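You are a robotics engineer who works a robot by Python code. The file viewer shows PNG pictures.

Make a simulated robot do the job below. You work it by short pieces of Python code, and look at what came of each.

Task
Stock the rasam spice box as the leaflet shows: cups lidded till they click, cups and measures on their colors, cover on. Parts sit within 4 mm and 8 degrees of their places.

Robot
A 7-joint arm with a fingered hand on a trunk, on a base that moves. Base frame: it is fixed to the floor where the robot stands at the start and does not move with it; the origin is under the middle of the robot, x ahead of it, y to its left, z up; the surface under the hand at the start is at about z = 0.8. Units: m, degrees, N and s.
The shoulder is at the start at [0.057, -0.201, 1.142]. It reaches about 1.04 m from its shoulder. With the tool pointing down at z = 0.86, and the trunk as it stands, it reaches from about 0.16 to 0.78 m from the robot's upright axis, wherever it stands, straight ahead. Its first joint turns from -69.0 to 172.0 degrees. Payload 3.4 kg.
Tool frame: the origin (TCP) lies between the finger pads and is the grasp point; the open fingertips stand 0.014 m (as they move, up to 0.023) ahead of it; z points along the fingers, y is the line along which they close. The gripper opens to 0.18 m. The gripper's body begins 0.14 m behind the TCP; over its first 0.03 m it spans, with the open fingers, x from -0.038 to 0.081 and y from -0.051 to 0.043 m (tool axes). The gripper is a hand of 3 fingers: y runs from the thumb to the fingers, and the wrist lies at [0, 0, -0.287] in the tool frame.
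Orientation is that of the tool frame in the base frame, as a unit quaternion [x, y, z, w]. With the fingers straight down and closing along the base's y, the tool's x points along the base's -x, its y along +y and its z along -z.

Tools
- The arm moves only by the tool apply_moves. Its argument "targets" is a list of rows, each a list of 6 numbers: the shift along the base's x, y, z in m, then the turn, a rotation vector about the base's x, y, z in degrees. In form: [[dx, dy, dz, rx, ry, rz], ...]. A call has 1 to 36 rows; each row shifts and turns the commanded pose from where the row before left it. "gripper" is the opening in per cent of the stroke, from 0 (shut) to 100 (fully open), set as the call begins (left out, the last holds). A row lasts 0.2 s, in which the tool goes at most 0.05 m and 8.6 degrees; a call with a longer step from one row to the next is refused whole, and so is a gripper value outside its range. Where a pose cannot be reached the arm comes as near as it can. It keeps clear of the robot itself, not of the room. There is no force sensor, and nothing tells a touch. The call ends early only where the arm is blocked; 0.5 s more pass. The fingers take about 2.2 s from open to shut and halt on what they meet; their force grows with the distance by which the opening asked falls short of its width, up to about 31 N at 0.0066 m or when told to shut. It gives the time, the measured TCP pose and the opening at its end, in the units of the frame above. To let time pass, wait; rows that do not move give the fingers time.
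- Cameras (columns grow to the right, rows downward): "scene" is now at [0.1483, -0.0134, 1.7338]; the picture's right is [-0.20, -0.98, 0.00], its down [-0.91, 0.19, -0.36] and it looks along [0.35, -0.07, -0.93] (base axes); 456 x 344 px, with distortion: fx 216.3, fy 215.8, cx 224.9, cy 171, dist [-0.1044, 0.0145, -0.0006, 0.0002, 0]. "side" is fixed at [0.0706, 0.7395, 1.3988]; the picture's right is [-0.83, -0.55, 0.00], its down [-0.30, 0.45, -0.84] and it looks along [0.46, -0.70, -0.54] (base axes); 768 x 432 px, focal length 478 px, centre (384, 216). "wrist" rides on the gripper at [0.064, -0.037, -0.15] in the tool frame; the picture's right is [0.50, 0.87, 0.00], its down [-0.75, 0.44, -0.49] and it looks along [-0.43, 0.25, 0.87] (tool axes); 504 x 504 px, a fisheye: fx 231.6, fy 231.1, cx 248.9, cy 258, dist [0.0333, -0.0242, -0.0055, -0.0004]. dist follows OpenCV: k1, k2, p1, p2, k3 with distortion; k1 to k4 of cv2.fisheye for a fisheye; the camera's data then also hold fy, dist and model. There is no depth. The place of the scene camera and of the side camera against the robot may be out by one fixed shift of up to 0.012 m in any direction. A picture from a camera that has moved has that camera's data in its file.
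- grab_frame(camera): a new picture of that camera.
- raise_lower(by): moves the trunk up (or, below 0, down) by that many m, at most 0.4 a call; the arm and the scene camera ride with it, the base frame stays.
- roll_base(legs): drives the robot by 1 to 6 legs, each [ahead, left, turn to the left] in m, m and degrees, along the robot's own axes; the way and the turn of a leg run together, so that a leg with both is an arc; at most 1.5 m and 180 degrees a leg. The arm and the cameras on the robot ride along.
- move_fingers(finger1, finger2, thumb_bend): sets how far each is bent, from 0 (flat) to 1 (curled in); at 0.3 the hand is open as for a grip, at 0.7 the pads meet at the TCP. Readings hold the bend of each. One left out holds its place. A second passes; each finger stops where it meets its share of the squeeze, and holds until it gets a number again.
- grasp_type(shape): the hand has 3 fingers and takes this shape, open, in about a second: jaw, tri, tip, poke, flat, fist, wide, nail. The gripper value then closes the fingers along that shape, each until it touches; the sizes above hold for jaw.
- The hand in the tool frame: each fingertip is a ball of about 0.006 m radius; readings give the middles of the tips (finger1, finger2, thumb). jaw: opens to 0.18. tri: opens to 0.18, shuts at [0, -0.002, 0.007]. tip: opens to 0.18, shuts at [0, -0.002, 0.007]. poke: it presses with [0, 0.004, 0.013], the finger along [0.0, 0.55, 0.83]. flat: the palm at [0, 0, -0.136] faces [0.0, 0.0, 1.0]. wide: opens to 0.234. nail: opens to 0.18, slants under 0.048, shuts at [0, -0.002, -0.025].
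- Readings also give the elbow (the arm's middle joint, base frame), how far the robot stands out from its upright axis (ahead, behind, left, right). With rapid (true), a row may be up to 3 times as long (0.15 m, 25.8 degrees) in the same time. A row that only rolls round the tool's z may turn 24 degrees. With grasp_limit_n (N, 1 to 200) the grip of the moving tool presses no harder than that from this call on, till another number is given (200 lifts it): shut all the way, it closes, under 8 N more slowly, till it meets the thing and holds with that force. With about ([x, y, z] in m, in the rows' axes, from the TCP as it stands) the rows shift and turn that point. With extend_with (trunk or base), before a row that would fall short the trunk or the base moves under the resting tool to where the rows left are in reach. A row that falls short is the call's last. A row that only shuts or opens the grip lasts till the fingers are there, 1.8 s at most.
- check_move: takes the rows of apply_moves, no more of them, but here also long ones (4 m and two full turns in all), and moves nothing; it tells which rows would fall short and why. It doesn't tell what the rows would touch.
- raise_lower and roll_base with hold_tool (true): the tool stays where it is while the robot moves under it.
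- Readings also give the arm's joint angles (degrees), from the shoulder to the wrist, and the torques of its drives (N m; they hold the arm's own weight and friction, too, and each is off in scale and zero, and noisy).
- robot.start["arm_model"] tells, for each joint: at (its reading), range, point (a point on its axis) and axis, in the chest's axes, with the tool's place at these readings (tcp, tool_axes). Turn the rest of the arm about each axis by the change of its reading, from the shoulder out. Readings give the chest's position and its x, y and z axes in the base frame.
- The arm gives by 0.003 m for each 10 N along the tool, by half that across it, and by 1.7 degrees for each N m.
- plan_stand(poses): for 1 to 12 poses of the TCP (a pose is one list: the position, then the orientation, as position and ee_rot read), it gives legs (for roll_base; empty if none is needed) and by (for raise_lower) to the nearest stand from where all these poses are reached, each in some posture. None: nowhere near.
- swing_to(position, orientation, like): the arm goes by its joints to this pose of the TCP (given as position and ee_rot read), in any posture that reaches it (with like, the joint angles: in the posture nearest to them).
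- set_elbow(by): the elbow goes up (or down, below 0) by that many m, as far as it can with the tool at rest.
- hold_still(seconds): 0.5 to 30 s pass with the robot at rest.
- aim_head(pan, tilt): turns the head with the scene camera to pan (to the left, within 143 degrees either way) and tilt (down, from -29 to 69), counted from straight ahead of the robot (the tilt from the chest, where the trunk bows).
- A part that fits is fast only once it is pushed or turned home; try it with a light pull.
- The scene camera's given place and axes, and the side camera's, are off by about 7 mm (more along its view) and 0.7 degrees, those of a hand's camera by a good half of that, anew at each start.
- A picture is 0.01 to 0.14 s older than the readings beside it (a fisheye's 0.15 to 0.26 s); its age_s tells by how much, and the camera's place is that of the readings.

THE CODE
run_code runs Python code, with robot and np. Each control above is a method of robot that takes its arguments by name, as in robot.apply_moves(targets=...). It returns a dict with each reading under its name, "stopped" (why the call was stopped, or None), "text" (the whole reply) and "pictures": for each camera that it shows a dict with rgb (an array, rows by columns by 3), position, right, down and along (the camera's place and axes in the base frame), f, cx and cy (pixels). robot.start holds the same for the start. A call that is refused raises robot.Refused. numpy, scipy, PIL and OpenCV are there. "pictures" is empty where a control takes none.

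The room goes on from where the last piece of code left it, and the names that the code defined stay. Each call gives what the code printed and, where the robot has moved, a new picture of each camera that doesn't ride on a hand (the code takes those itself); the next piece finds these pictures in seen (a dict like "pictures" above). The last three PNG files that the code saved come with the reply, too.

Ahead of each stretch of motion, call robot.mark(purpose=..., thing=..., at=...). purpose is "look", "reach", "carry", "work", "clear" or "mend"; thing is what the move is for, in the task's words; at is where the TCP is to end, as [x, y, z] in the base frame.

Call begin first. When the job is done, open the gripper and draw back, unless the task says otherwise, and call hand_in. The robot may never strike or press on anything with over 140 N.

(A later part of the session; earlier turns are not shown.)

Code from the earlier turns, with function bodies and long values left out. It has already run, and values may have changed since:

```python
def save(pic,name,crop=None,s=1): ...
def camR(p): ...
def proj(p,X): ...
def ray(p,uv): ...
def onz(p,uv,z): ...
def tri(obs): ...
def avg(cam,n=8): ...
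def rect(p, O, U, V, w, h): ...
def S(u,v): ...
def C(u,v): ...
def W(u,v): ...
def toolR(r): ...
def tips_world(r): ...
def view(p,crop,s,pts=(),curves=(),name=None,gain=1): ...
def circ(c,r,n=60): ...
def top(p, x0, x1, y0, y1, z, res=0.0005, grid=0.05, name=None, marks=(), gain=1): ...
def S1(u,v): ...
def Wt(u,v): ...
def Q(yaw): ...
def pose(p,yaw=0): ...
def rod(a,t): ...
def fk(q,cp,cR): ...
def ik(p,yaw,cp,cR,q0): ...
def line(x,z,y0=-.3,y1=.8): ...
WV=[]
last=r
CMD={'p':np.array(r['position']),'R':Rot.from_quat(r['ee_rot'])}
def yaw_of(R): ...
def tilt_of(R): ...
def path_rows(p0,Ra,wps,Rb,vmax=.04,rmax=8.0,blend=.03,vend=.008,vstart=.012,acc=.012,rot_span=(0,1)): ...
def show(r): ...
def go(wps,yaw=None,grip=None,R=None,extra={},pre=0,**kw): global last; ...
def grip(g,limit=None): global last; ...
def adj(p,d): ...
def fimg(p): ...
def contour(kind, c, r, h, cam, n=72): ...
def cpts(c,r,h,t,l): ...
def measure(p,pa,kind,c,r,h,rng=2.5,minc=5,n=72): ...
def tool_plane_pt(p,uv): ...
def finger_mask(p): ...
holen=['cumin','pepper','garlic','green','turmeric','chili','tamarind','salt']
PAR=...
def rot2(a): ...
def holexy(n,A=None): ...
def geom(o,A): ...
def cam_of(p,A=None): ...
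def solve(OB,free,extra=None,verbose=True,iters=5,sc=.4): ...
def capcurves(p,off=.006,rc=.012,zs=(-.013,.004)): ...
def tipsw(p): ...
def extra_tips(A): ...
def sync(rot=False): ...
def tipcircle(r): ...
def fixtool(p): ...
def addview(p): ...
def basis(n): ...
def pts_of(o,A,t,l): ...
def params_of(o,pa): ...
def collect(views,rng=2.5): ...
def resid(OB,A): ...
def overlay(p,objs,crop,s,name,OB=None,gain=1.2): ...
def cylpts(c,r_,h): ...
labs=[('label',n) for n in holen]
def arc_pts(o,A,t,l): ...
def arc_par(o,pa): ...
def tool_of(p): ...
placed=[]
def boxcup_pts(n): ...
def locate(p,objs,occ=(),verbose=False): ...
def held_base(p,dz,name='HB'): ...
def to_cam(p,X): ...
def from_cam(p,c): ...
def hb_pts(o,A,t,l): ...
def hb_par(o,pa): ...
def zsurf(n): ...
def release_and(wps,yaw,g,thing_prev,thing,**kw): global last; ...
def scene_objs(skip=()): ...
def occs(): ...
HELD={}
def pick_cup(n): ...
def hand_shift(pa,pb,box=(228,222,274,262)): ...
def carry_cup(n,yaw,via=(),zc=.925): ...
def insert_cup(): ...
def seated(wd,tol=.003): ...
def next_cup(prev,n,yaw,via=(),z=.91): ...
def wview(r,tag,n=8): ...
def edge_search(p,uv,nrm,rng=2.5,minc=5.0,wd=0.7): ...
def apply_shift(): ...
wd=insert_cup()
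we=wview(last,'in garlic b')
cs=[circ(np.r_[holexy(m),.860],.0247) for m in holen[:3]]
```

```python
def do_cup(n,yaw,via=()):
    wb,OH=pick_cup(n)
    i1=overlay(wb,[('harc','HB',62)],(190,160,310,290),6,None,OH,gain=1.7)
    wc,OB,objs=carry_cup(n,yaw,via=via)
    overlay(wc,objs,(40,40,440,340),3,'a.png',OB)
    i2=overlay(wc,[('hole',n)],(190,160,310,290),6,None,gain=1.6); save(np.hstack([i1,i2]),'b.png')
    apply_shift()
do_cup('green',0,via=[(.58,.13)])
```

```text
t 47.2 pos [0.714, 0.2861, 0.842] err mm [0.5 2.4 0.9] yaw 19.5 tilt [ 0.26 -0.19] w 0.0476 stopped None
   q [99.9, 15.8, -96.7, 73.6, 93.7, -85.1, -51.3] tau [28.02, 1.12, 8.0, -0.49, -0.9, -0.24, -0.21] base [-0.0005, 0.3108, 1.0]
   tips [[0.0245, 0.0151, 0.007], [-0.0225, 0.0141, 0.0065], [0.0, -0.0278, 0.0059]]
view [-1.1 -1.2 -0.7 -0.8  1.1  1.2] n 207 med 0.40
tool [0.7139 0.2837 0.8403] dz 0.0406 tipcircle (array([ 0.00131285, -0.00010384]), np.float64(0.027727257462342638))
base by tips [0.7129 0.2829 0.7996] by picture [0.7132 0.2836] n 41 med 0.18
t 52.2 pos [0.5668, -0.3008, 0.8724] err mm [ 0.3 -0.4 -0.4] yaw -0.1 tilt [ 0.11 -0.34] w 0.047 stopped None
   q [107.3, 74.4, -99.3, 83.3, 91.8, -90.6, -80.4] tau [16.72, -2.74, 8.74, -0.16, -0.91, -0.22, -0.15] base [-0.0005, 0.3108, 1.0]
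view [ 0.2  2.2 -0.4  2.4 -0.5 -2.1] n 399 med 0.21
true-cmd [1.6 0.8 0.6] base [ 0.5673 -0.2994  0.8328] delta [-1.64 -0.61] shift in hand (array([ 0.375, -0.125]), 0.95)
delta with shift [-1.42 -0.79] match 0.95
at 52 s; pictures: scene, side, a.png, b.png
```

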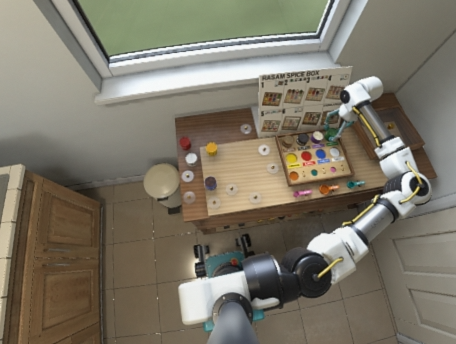

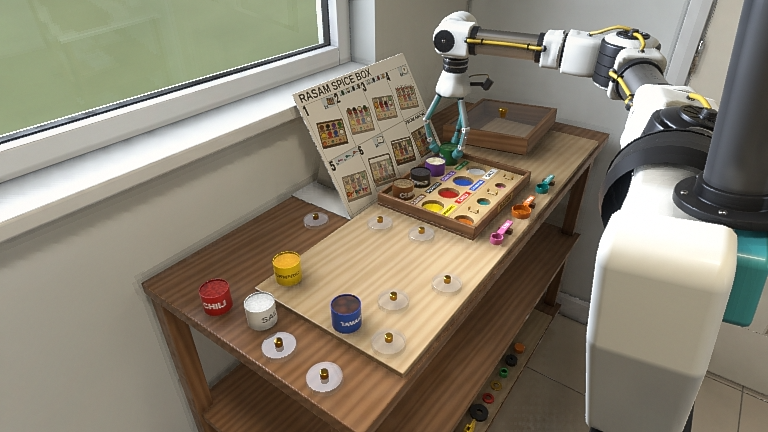

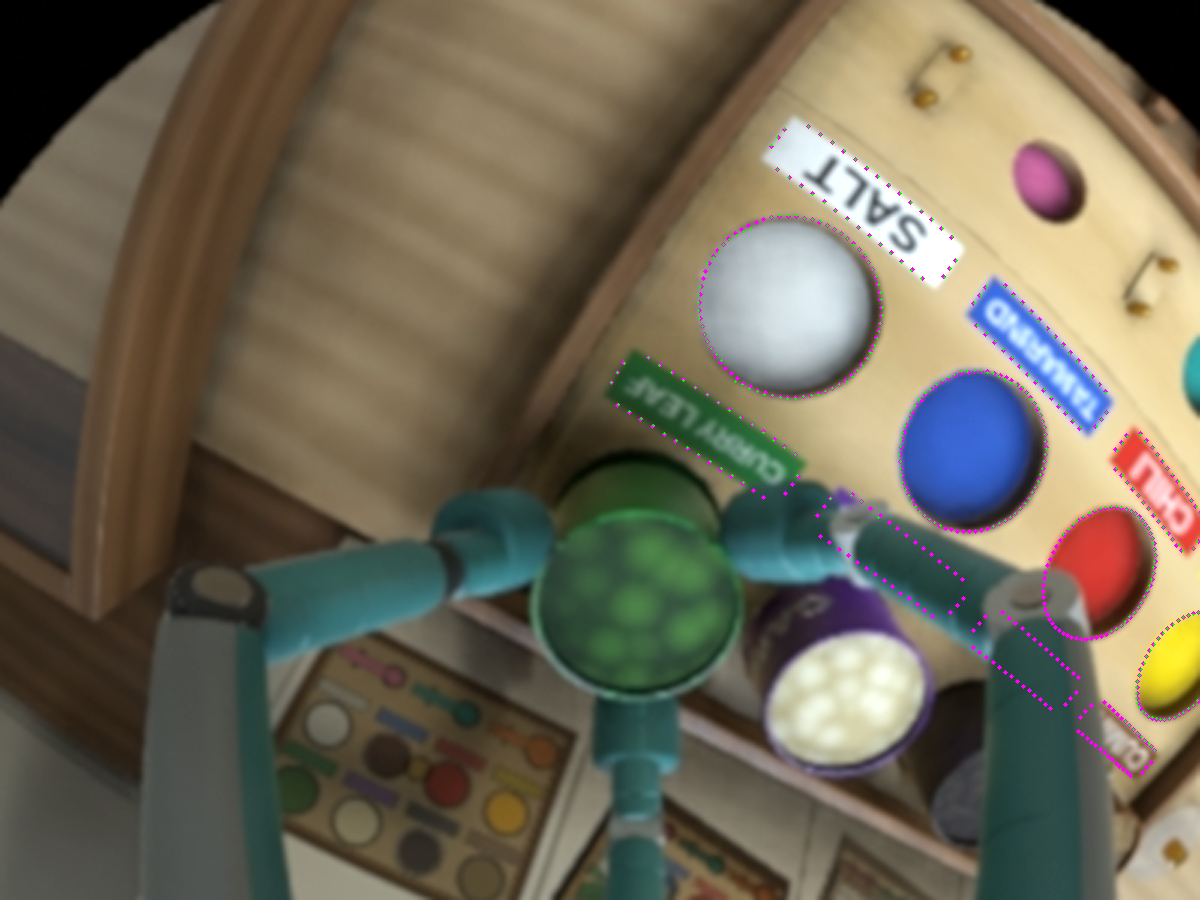

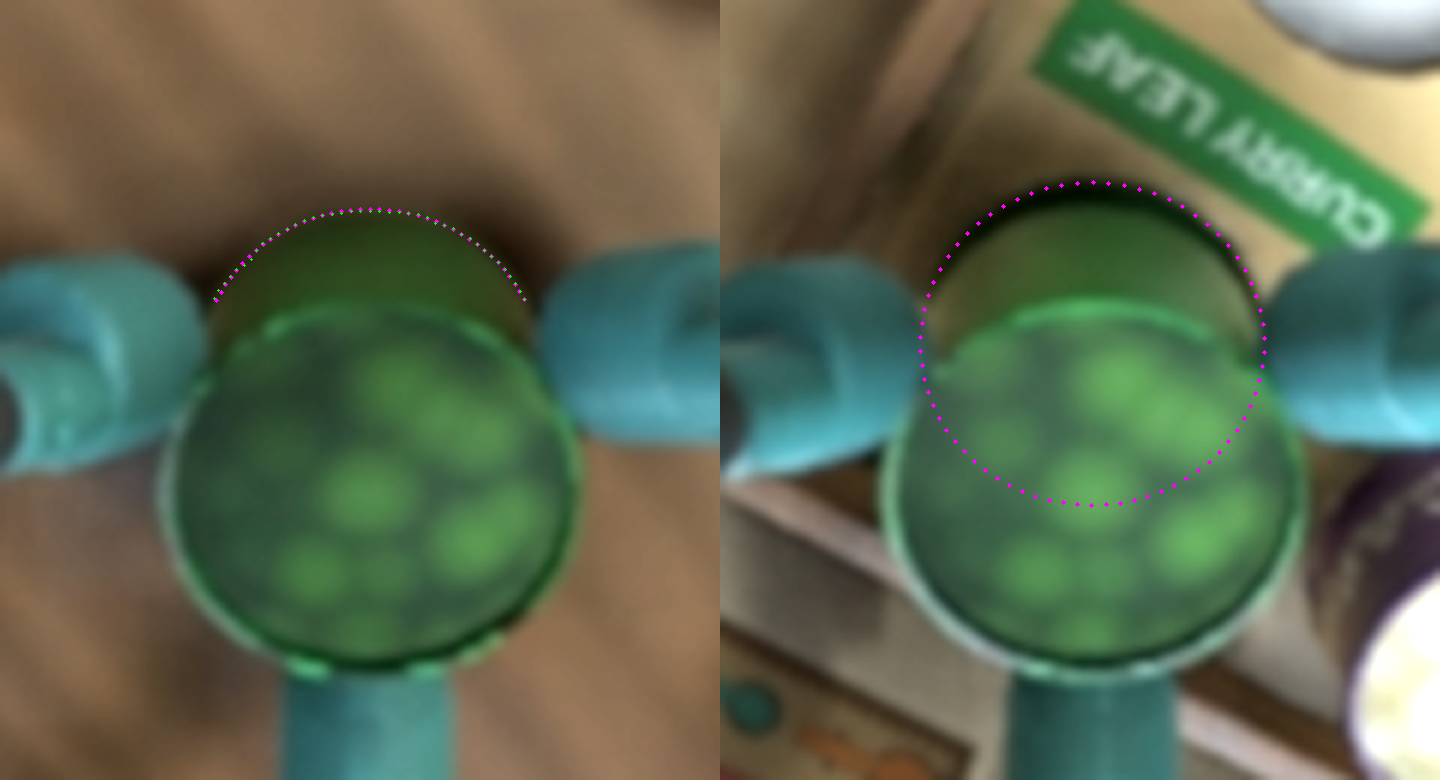

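```python
PAR['depth']=np.array([.0085])   # where the cups were felt to stop
wd=insert_cup()
if seated(wd): wa=next_cup('green','turmeric',13,via=[])
cs=[circ(np.r_[holexy(m),.860],.0247) for m in placed]
view(cam_of(avg('side')),(380,135,500,225),9,curves=cs,name='b.png',gain=1.4);
```

```text
t 53.5 pos [0.5647, -0.2992, 0.8607] err mm [-0.3  2.   2.2] yaw -0.1 tilt [ 0.23 -0.34] w 0.0473 stopped None
   q [106.0, 74.8, -99.4, 83.8, 91.6, -89.1, -80.3] tau [14.66, -1.71, 6.86, 0.43, -0.56, -0.36, -0.12] base [-0.0005, 0.3108, 1.0]
view [ 0.3 -0.2  0.7  0.8 -0.7 -0. ] n 384 med 0.21
base - seat mm [-0.5  0.8  0.6] shift in hand (array([-0.5,  0. ]), 0.98)
t 59.2 pos [0.6036, 0.2692, 0.8532] err mm [-1.2  0.4  0.1] yaw 12.5 tilt [0.23 0.02] w 0.0625 stopped None
   q [102.6, 28.7, -96.9, 103.5, 93.3, -84.8, -27.3] tau [24.45, 0.83, 9.71, -0.21, -0.91, -0.21, -0.25] base [-0.0005, 0.3107, 1.0]
view [-1.  -0.3 -3.1 -0.3  1.5  0.6] n 406 med 0.28
tool - cup [-1.8 -0.2 42.8]
at 59 s; pictures: scene, side, a.png, b.png
```

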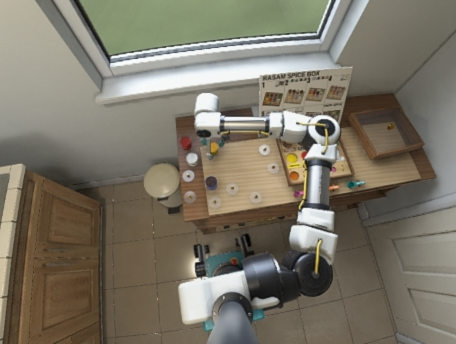

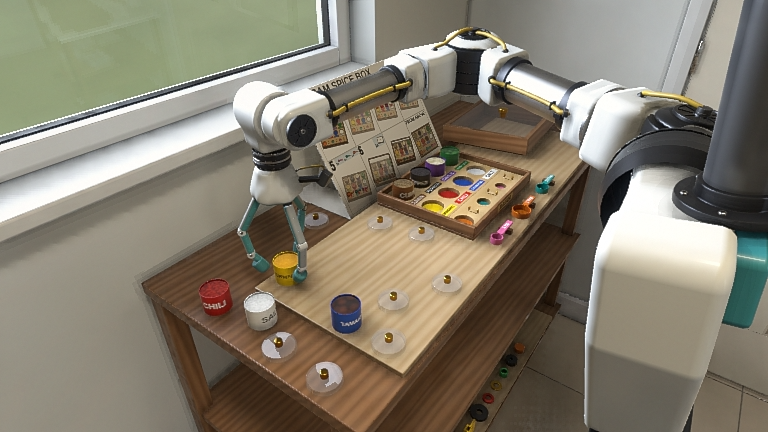

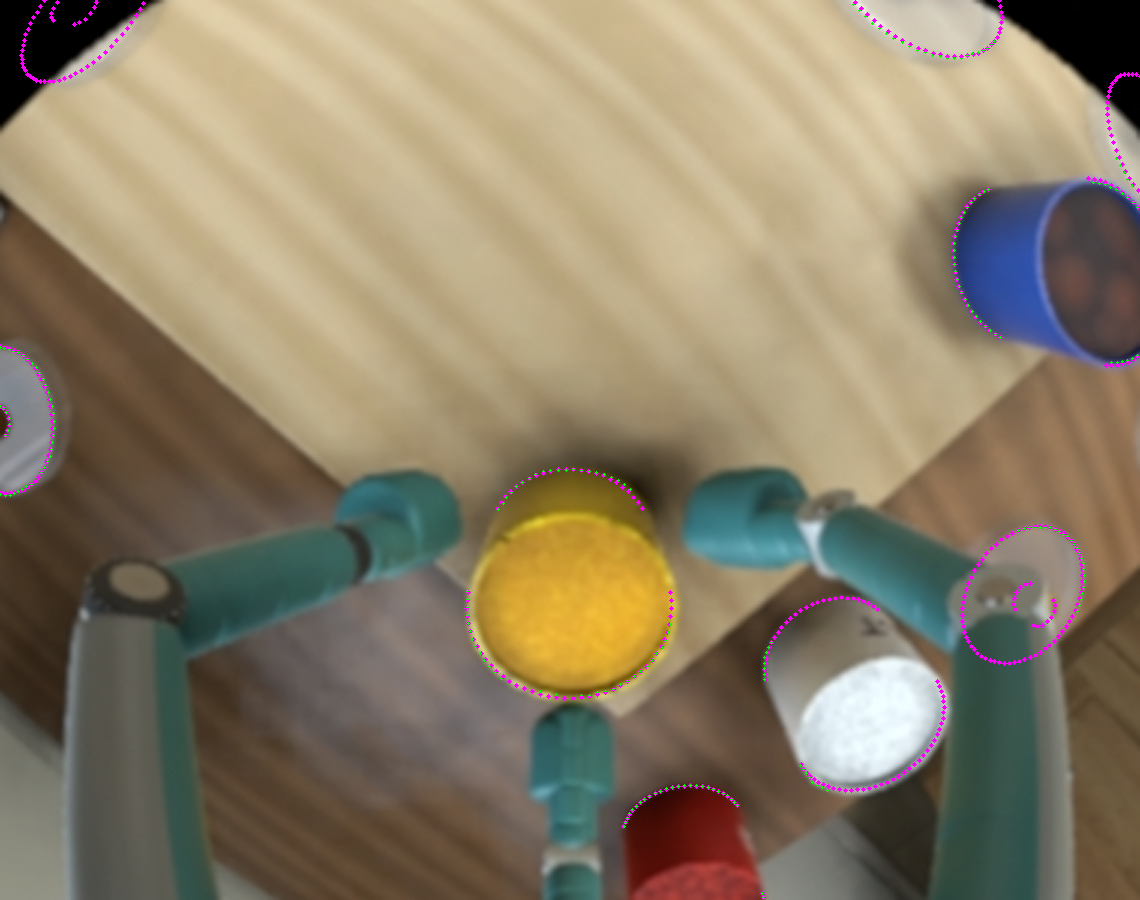

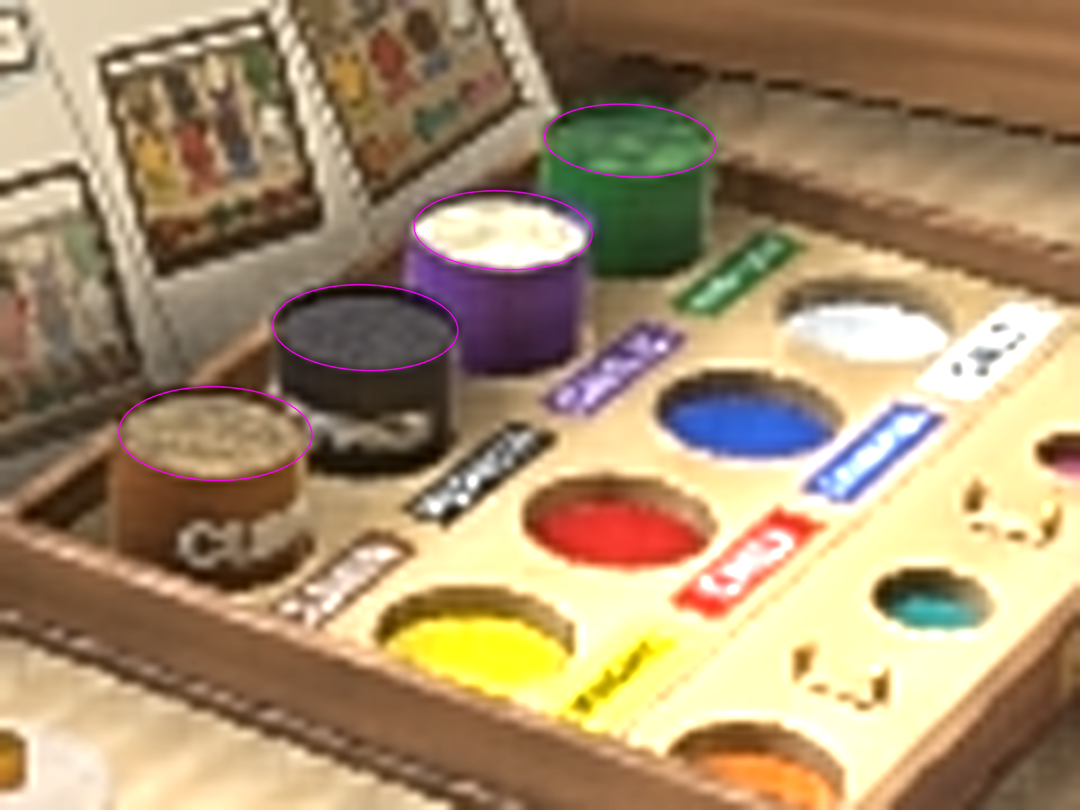

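```python
def go(wps,yaw=None,grip=None,R=None,extra={},pre=0,post=0,**kw):
    global last
    if np.ndim(wps)==1: wps=[wps]
    Rb=R if R is not None else (CMD['R'] if yaw is None else Q(yaw))
    rows=[[0.]*6]*pre+path_rows(CMD['p'],CMD['R'],wps,Rb,**kw)+[[0.]*6]*post
    c=robot.check_move(targets=rows)
    if 'every row is in reach' not in c['text']:
        print(c['text']); raise RuntimeError('reach')
    a=dict(targets=rows,**extra)
    if grip is not None: a['gripper']=float(grip)
    last=robot.apply_moves(**a)
    CMD['p']=np.array(wps[-1],float); CMD['R']=Rb
    show(last); return last
do_cup('turmeric',13)
print(HELD['wc']['age_s'],[ (p['tag'],p['age_s']) for p in WV[-10:]])
```

```text
t 60.8 pos [0.6035, 0.2694, 0.8529] err mm [-1.3  0.6 -0.2] yaw 12.5 tilt [0.23 0.02] w 0.0463 stopped None
   q [102.6, 28.7, -96.9, 103.5, 93.3, -84.8, -27.3] tau [25.25, 0.34, 9.86, 0.22, -0.89, -0.32, -0.29] base [-0.0005, 0.3108, 1.0]
   tips [[0.0248, 0.0151, 0.007], [-0.0245, 0.0148, 0.0069], [0.0002, -0.0263, 0.0055]]
view [-1.1 -1.6 -0.1  0.5  1.4 -0. ] n 361 med 0.29
tool [0.6031 0.269  0.8508] dz 0.0393 tipcircle (array([0.00023069, 0.00169046]), np.float64(0.027990478260088693))
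base by tips [0.6027 0.2706 0.8116] by picture [0.6039 0.27  ] n 41 med 0.29
t 64.4 pos [0.4905, -0.0815, 0.871] err mm [-2.   1.7 -0.5] yaw 12.9 tilt [ 0.24 -0.09] w 0.0463 stopped None
   q [105.5, 78.7, -96.2, 123.9, 92.0, -90.9, -57.0] tau [13.96, -1.3, 8.31, 0.42, -0.98, -0.18, -0.23] base [-0.0005, 0.3108, 1.0]
view [-0.3  2.5 -1.4  0.2  0.6  1.7] n 369 med 0.20
true-cmd [-1.   2.1  0.9] base [ 0.4922 -0.0802  0.8332] delta [ 0.89 -1.89] shift in hand (array([-0.125,  0.125]), 0.95)
delta with shift [ 0.76 -1.9 ] match 0.95
0.229 [('low garlic#14', 0.232), ('in garlic#15', 0.249), ('in garlic b#16', 0.249), ('at green#17', 0.235), ('grip green#18', 0.22), ('low green#19', 0.239), ('in green#20', 0.24), ('at turmeric#21', 0.243), ('grip turmeric#22', 0.244), ('low turmeric#23', 0.229)]
at 64 s; pictures: scene, side, a.png, b.png
```

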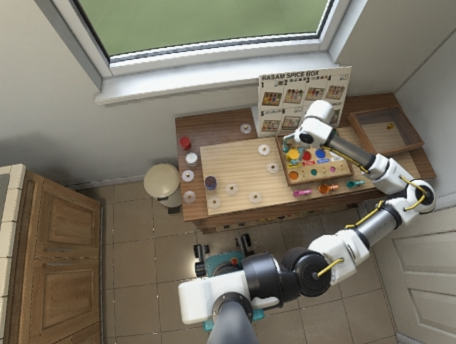

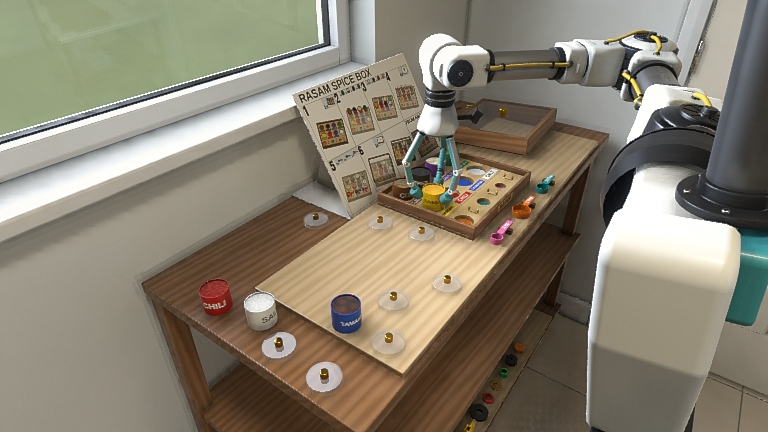

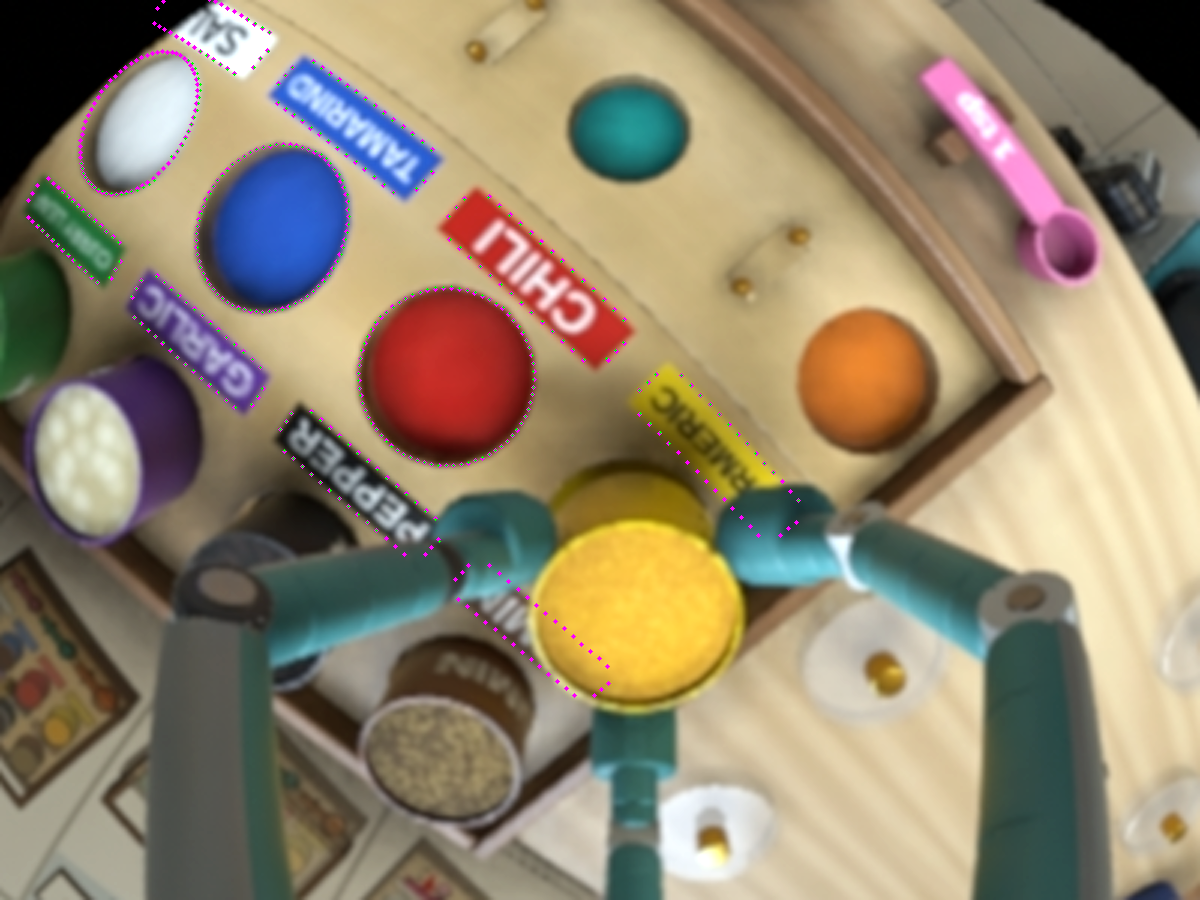

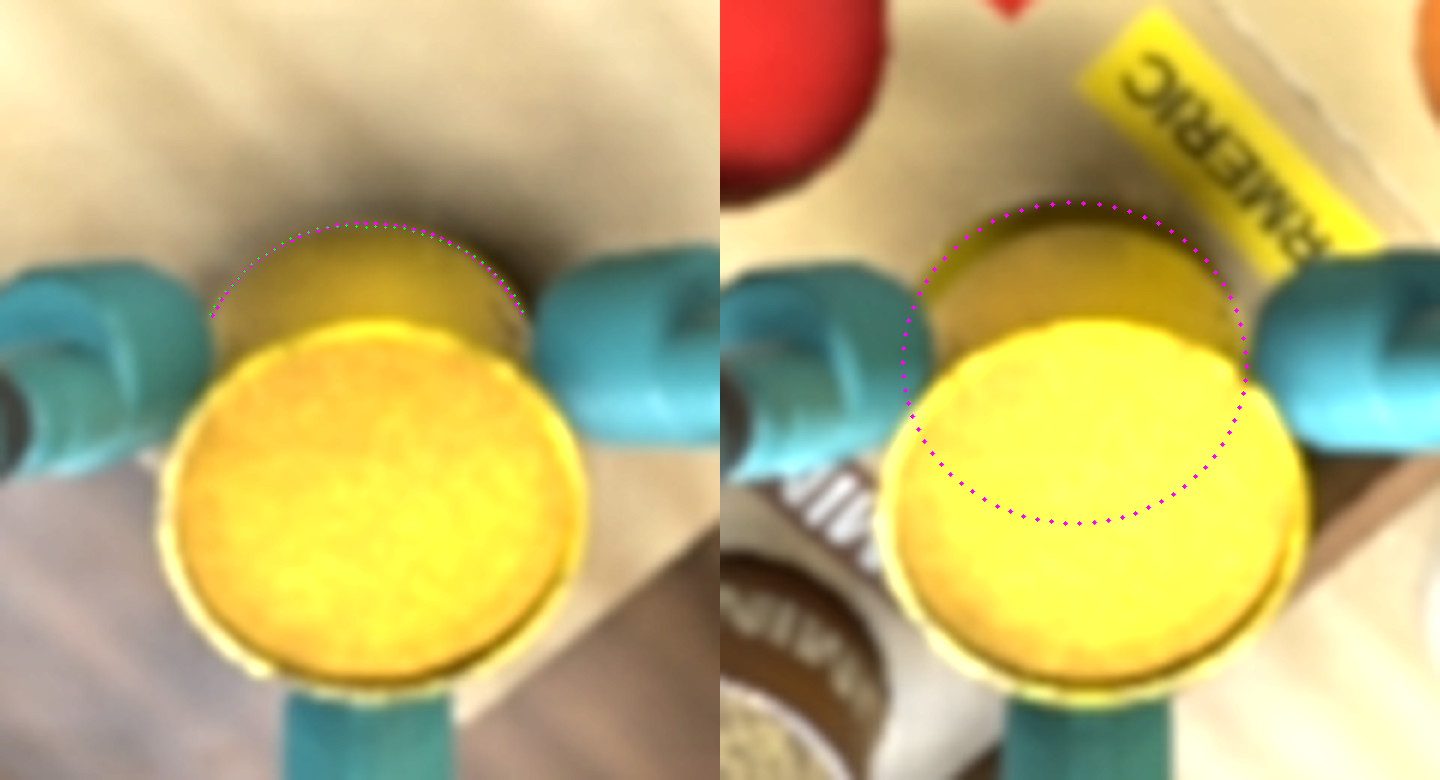

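```python
def insert_cup():
    n=HELD['n']; b,d=HELD['b'],HELD['d']; p=CMD['p'].copy(); zf=PAR['hole'][1]-PAR['depth'][0]
    wc=HELD['wc']; zb=b[2]+np.mean([wc['tp'][2],wc['rp'][2]])-tool_of(wc)[0][2]
    r=go([p+np.r_[d,-.001],p+np.r_[d,zf-zb-.0003]],vend=.003,vstart=float(np.clip(np.hypot(np.linalg.norm(d),.001),.002,.004)),vmax=.005,acc=.002,blend=.0005)
    wd=wview(r,'in '+n)
    locate(wd,[('hole',m) for m in holen if m not in placed and m!=n]+labs,occs()+[cylpts(wd['tp'],.027,.046)])
    b=from_cam(wd,HELD['bc']); print('base - seat mm',np.round((b-np.r_[holexy(n),zf])*1000,1),'shift in hand',hand_shift(HELD['w'],wd))
    return wd
def sideview():
    cs=[circ(np.r_[holexy(m),.860],.0247) for m in placed]
    view(cam_of(avg('side')),(380,135,500,225),9,curves=cs,name='b.png',gain=1.3)
wd=insert_cup()
if seated(wd): wa=next_cup('turmeric','chili',13,via=[])
sideview()
```

```text
t 65.6 pos [0.4928, -0.0831, 0.8601] err mm [-0.4  2.   1.5] yaw 12.9 tilt [ 0.24 -0.09] w 0.0468 stopped None
   q [104.2, 78.7, -96.7, 123.6, 90.9, -89.6, -57.4] tau [13.78, -1.54, 7.8, 0.42, -0.69, -0.22, -0.25] base [-0.0005, 0.3108, 1.0]
view [-0.2  0.5  1.2 -0.4 -0.5  1.1] n 352 med 0.20
base - seat mm [ 0.6 -0.7  0.2] shift in hand (array([-0.25,  0.  ]), 0.97)
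t 71.3 pos [0.6634, 0.3891, 0.8418] err mm [-1.8  1.8  0.7] yaw 13.0 tilt [ 0.25 -0.2 ] w 0.063 stopped None
   q [100.4, 7.7, -96.6, 76.8, 94.2, -84.8, -33.4] tau [26.95, 1.78, 8.33, -0.31, -0.9, -0.16, -0.19] base [-0.0005, 0.3107, 1.0]
view [ 0.   0.8 -2.3 -0.1 -1.4  1.9] n 171 med 0.38
tool - cup [-0.3  0.1 43.7]
at 71 s; pictures: scene, side, a.png, b.png
```

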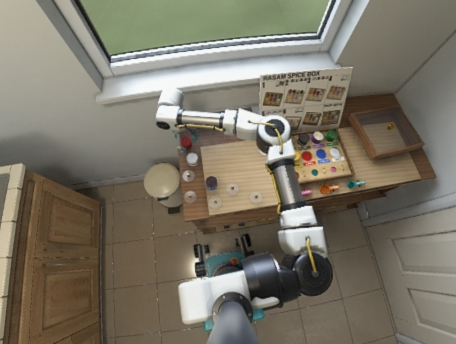

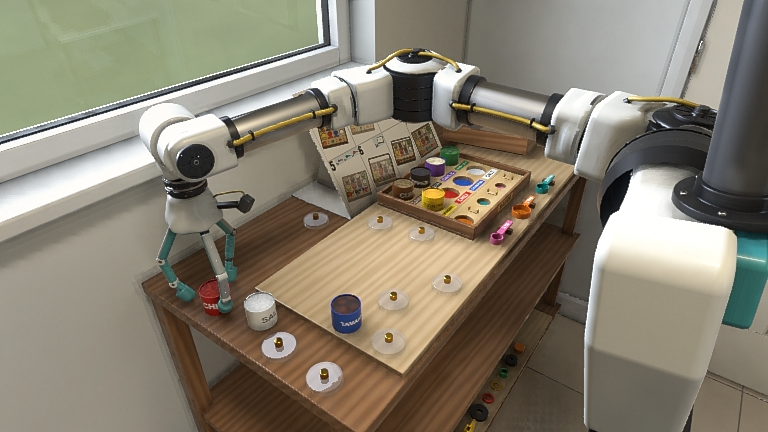

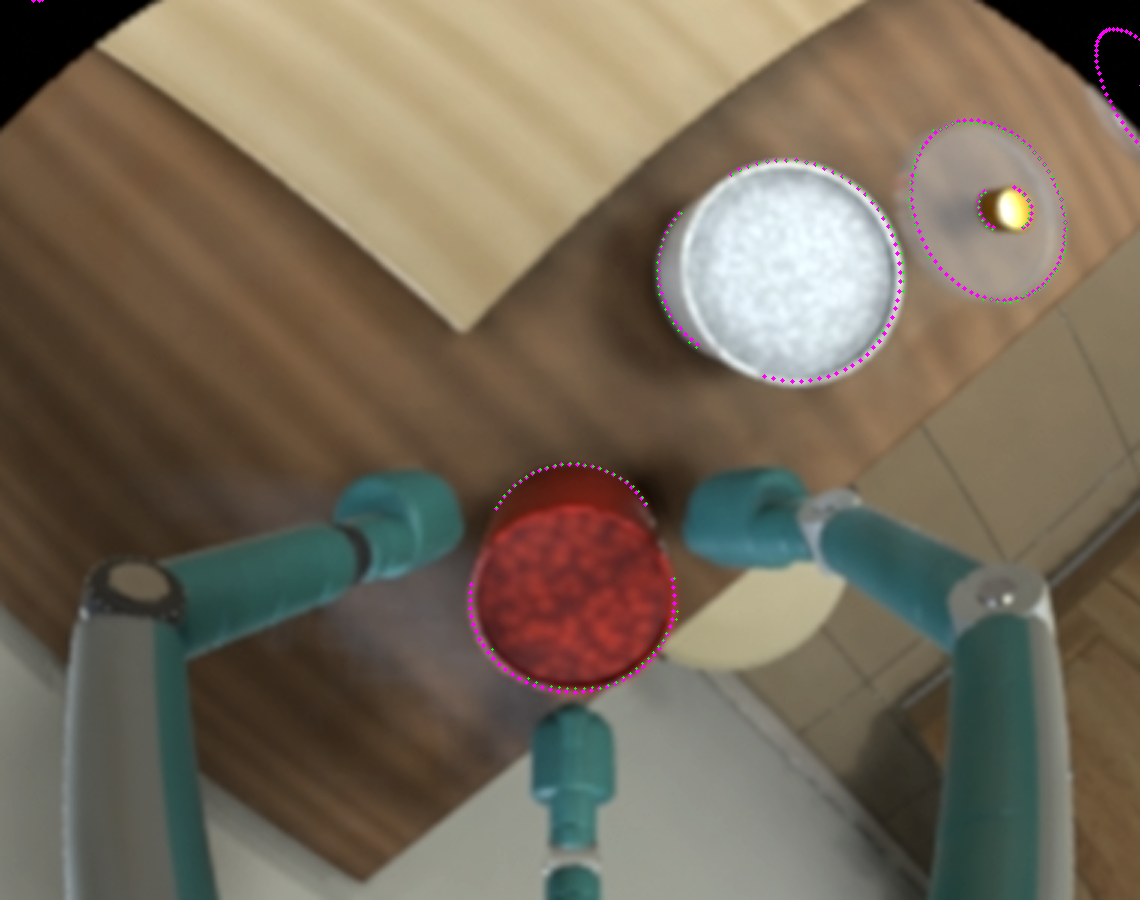

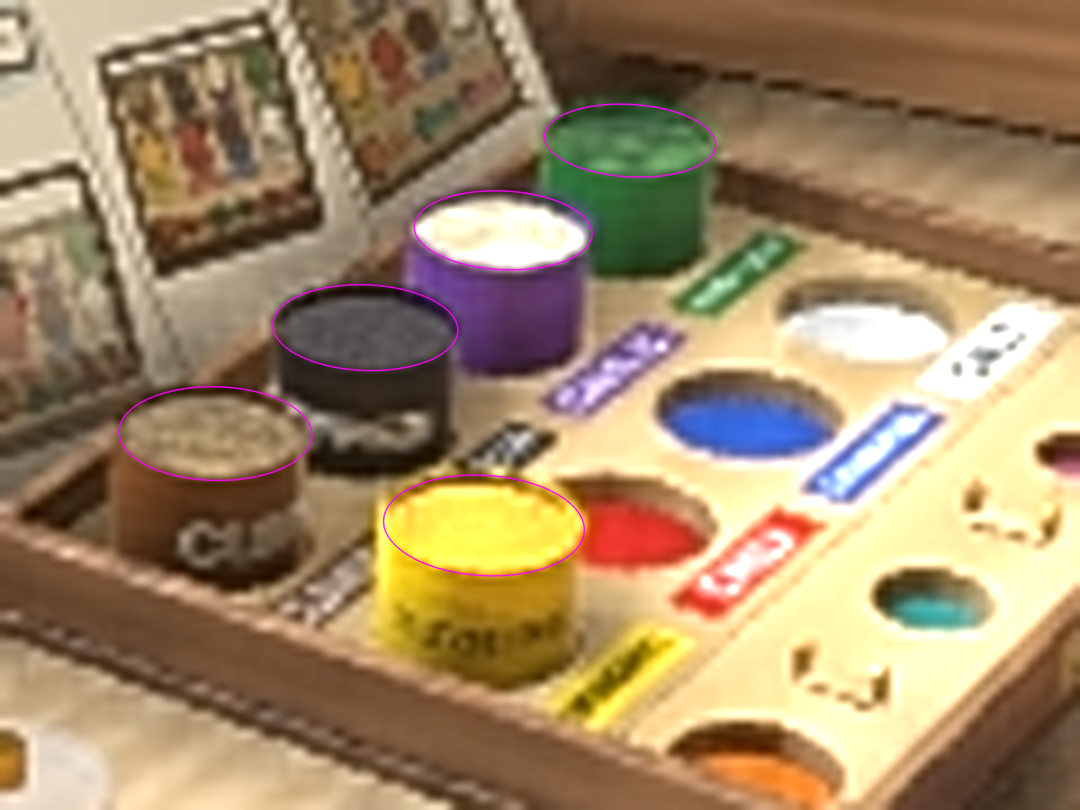

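```python
do_cup('chili',13)
```

```text
t 72.6 pos [0.6635, 0.3893, 0.8417] err mm [-1.7  2.   0.6] yaw 12.9 tilt [ 0.24 -0.09] w 0.0455 stopped None
   q [100.4, 7.7, -96.6, 76.9, 94.2, -84.8, -33.3] tau [27.64, 1.04, 8.14, -0.32, -0.82, -0.22, -0.23] base [-0.0005, 0.3108, 1.0]
   tips [[0.0251, 0.0149, 0.0071], [-0.024, 0.0157, 0.0071], [-0.0005, -0.0279, 0.006]]
view [ 0.5 -1.6  1.  -0.7  0.2  1.2] n 128 med 0.38
tool [0.6645 0.3873 0.8391] dz 0.0394 tipcircle (array([0.00031164, 0.00067061]), np.float64(0.028582134580932783))
base by tips [0.6641 0.3878 0.7996] by picture [0.6643 0.3874] n 40 med 0.10
t 77.2 pos [0.4905, -0.1528, 0.874] err mm [-0.5  1.3  2.4] yaw 12.9 tilt [ 0.24 -0.09] w 0.0447 stopped None
   q [101.9, 83.1, -92.3, 117.3, 91.2, -92.1, -67.9] tau [13.21, -0.45, 9.2, 0.62, -1.02, -0.22, -0.18] base [-0.0005, 0.3108, 1.0]
view [-1.3  1.2 -1.   0.1  1.2  1.1] n 314 med 0.21
true-cmd [1.4 0.7 2.8] base [ 0.4921 -0.1533  0.835 ] delta [-1.42 -0.56] shift in hand (array([-0.375, -0.125]), 0.97)
delta with shift [-1.53 -0.29] match 0.97
at 77 s; pictures: scene, side, a.png, b.png
```

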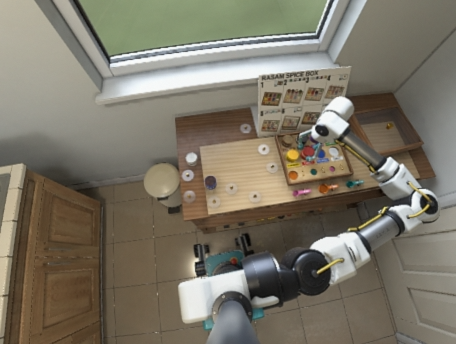

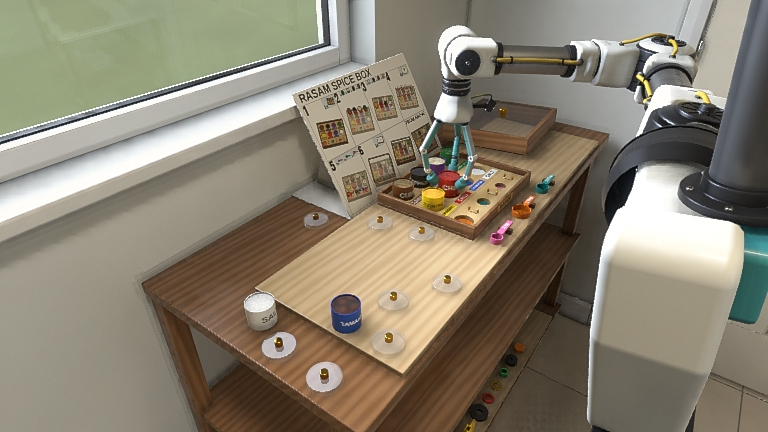

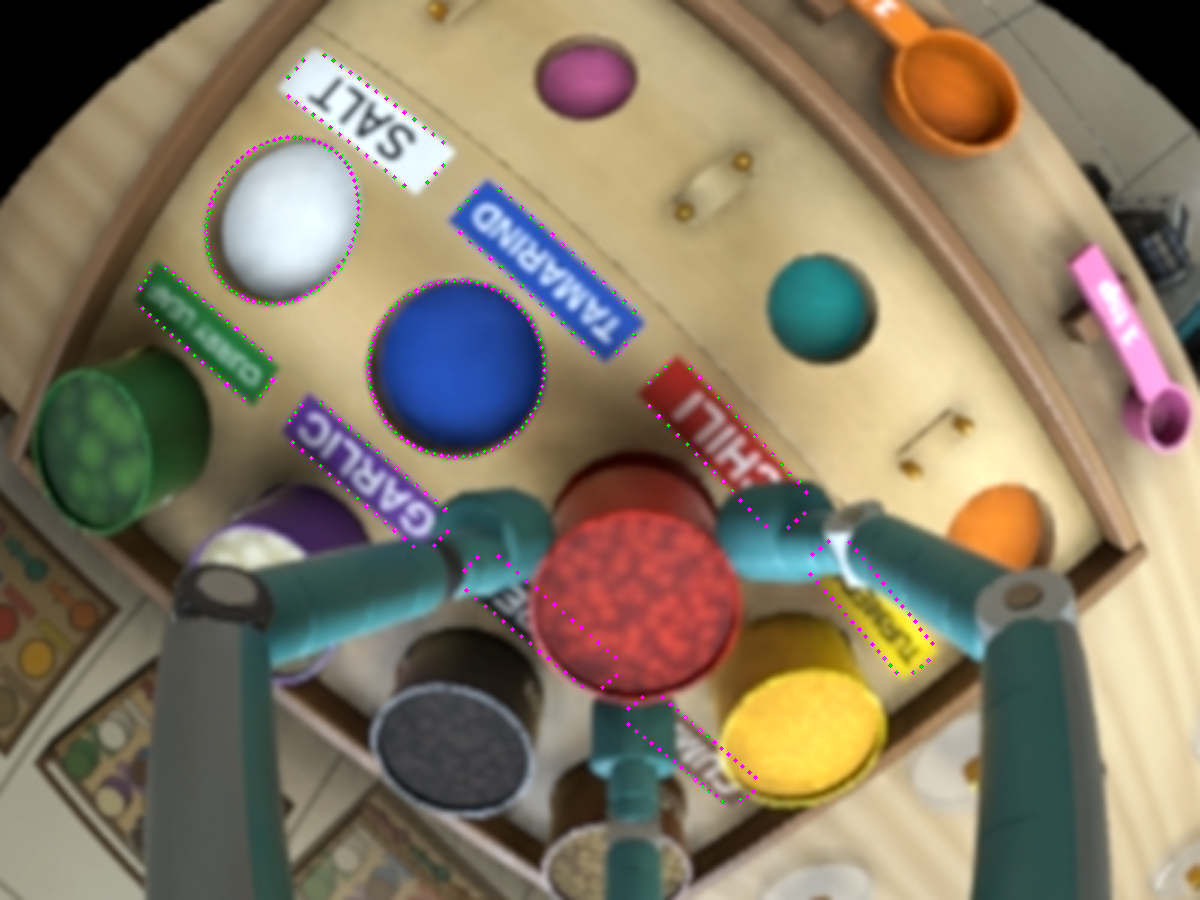

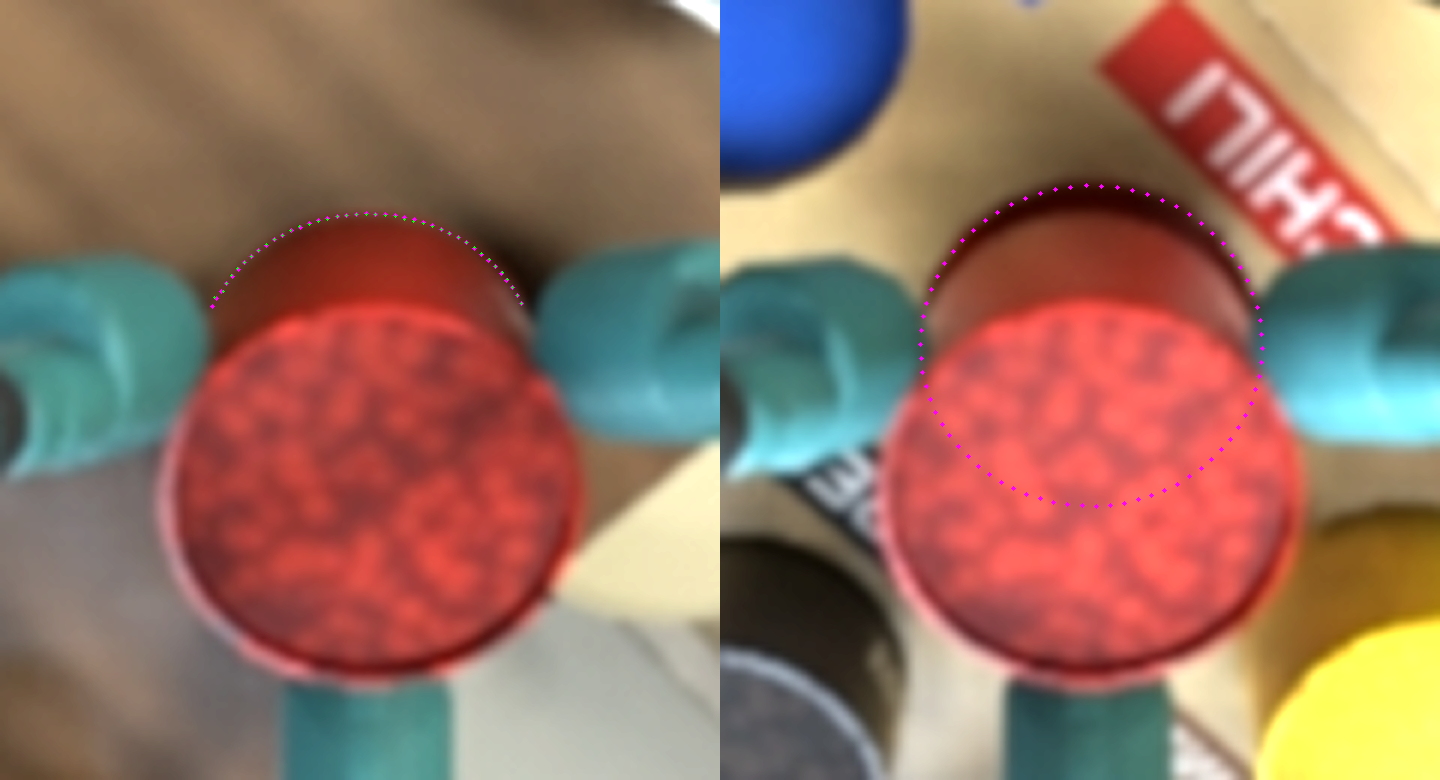

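```python
wd=insert_cup()
if seated(wd): wa=next_cup('chili','tamarind',13,via=[(.485,.12)])
sideview()
```

```text
t 78.5 pos [0.4892, -0.1522, 0.8599] err mm [-0.3  2.2  3.9] yaw 13.0 tilt [ 0.37 -0.19] w 0.045 stopped None
   q [100.3, 83.4, -92.9, 117.7, 89.9, -90.2, -67.9] tau [10.02, 0.51, 6.46, 0.04, -0.2, -0.2, -0.25] base [-0.0004, 0.3108, 1.0]
view [-0.3  1.1  0.8  0.6  0.3 -0.6] n 313 med 0.22
base - seat mm [-0.4 -0.4  0.7] shift in hand (array([-0.125,  0.125]), 0.99)
t 83.7 pos [0.445, 0.3024, 0.8547] err mm [2.  2.1 1.6] yaw 12.9 tilt [ 0.25 -0.2 ] w 0.0637 stopped None
   q [104.5, 31.2, -97.1, 130.9, 92.3, -83.7, -2.9] tau [20.23, 1.04, 7.92, 0.59, -0.83, -0.15, -0.26] base [-0.0005, 0.3107, 1.0]
view [ 0.3  0.3  0.2 -2.1  0.7 -1.4] n 399 med 0.30
tool - cup [ 1.8  0.8 42.8]
at 84 s; pictures: scene, side, a.png, b.png
```

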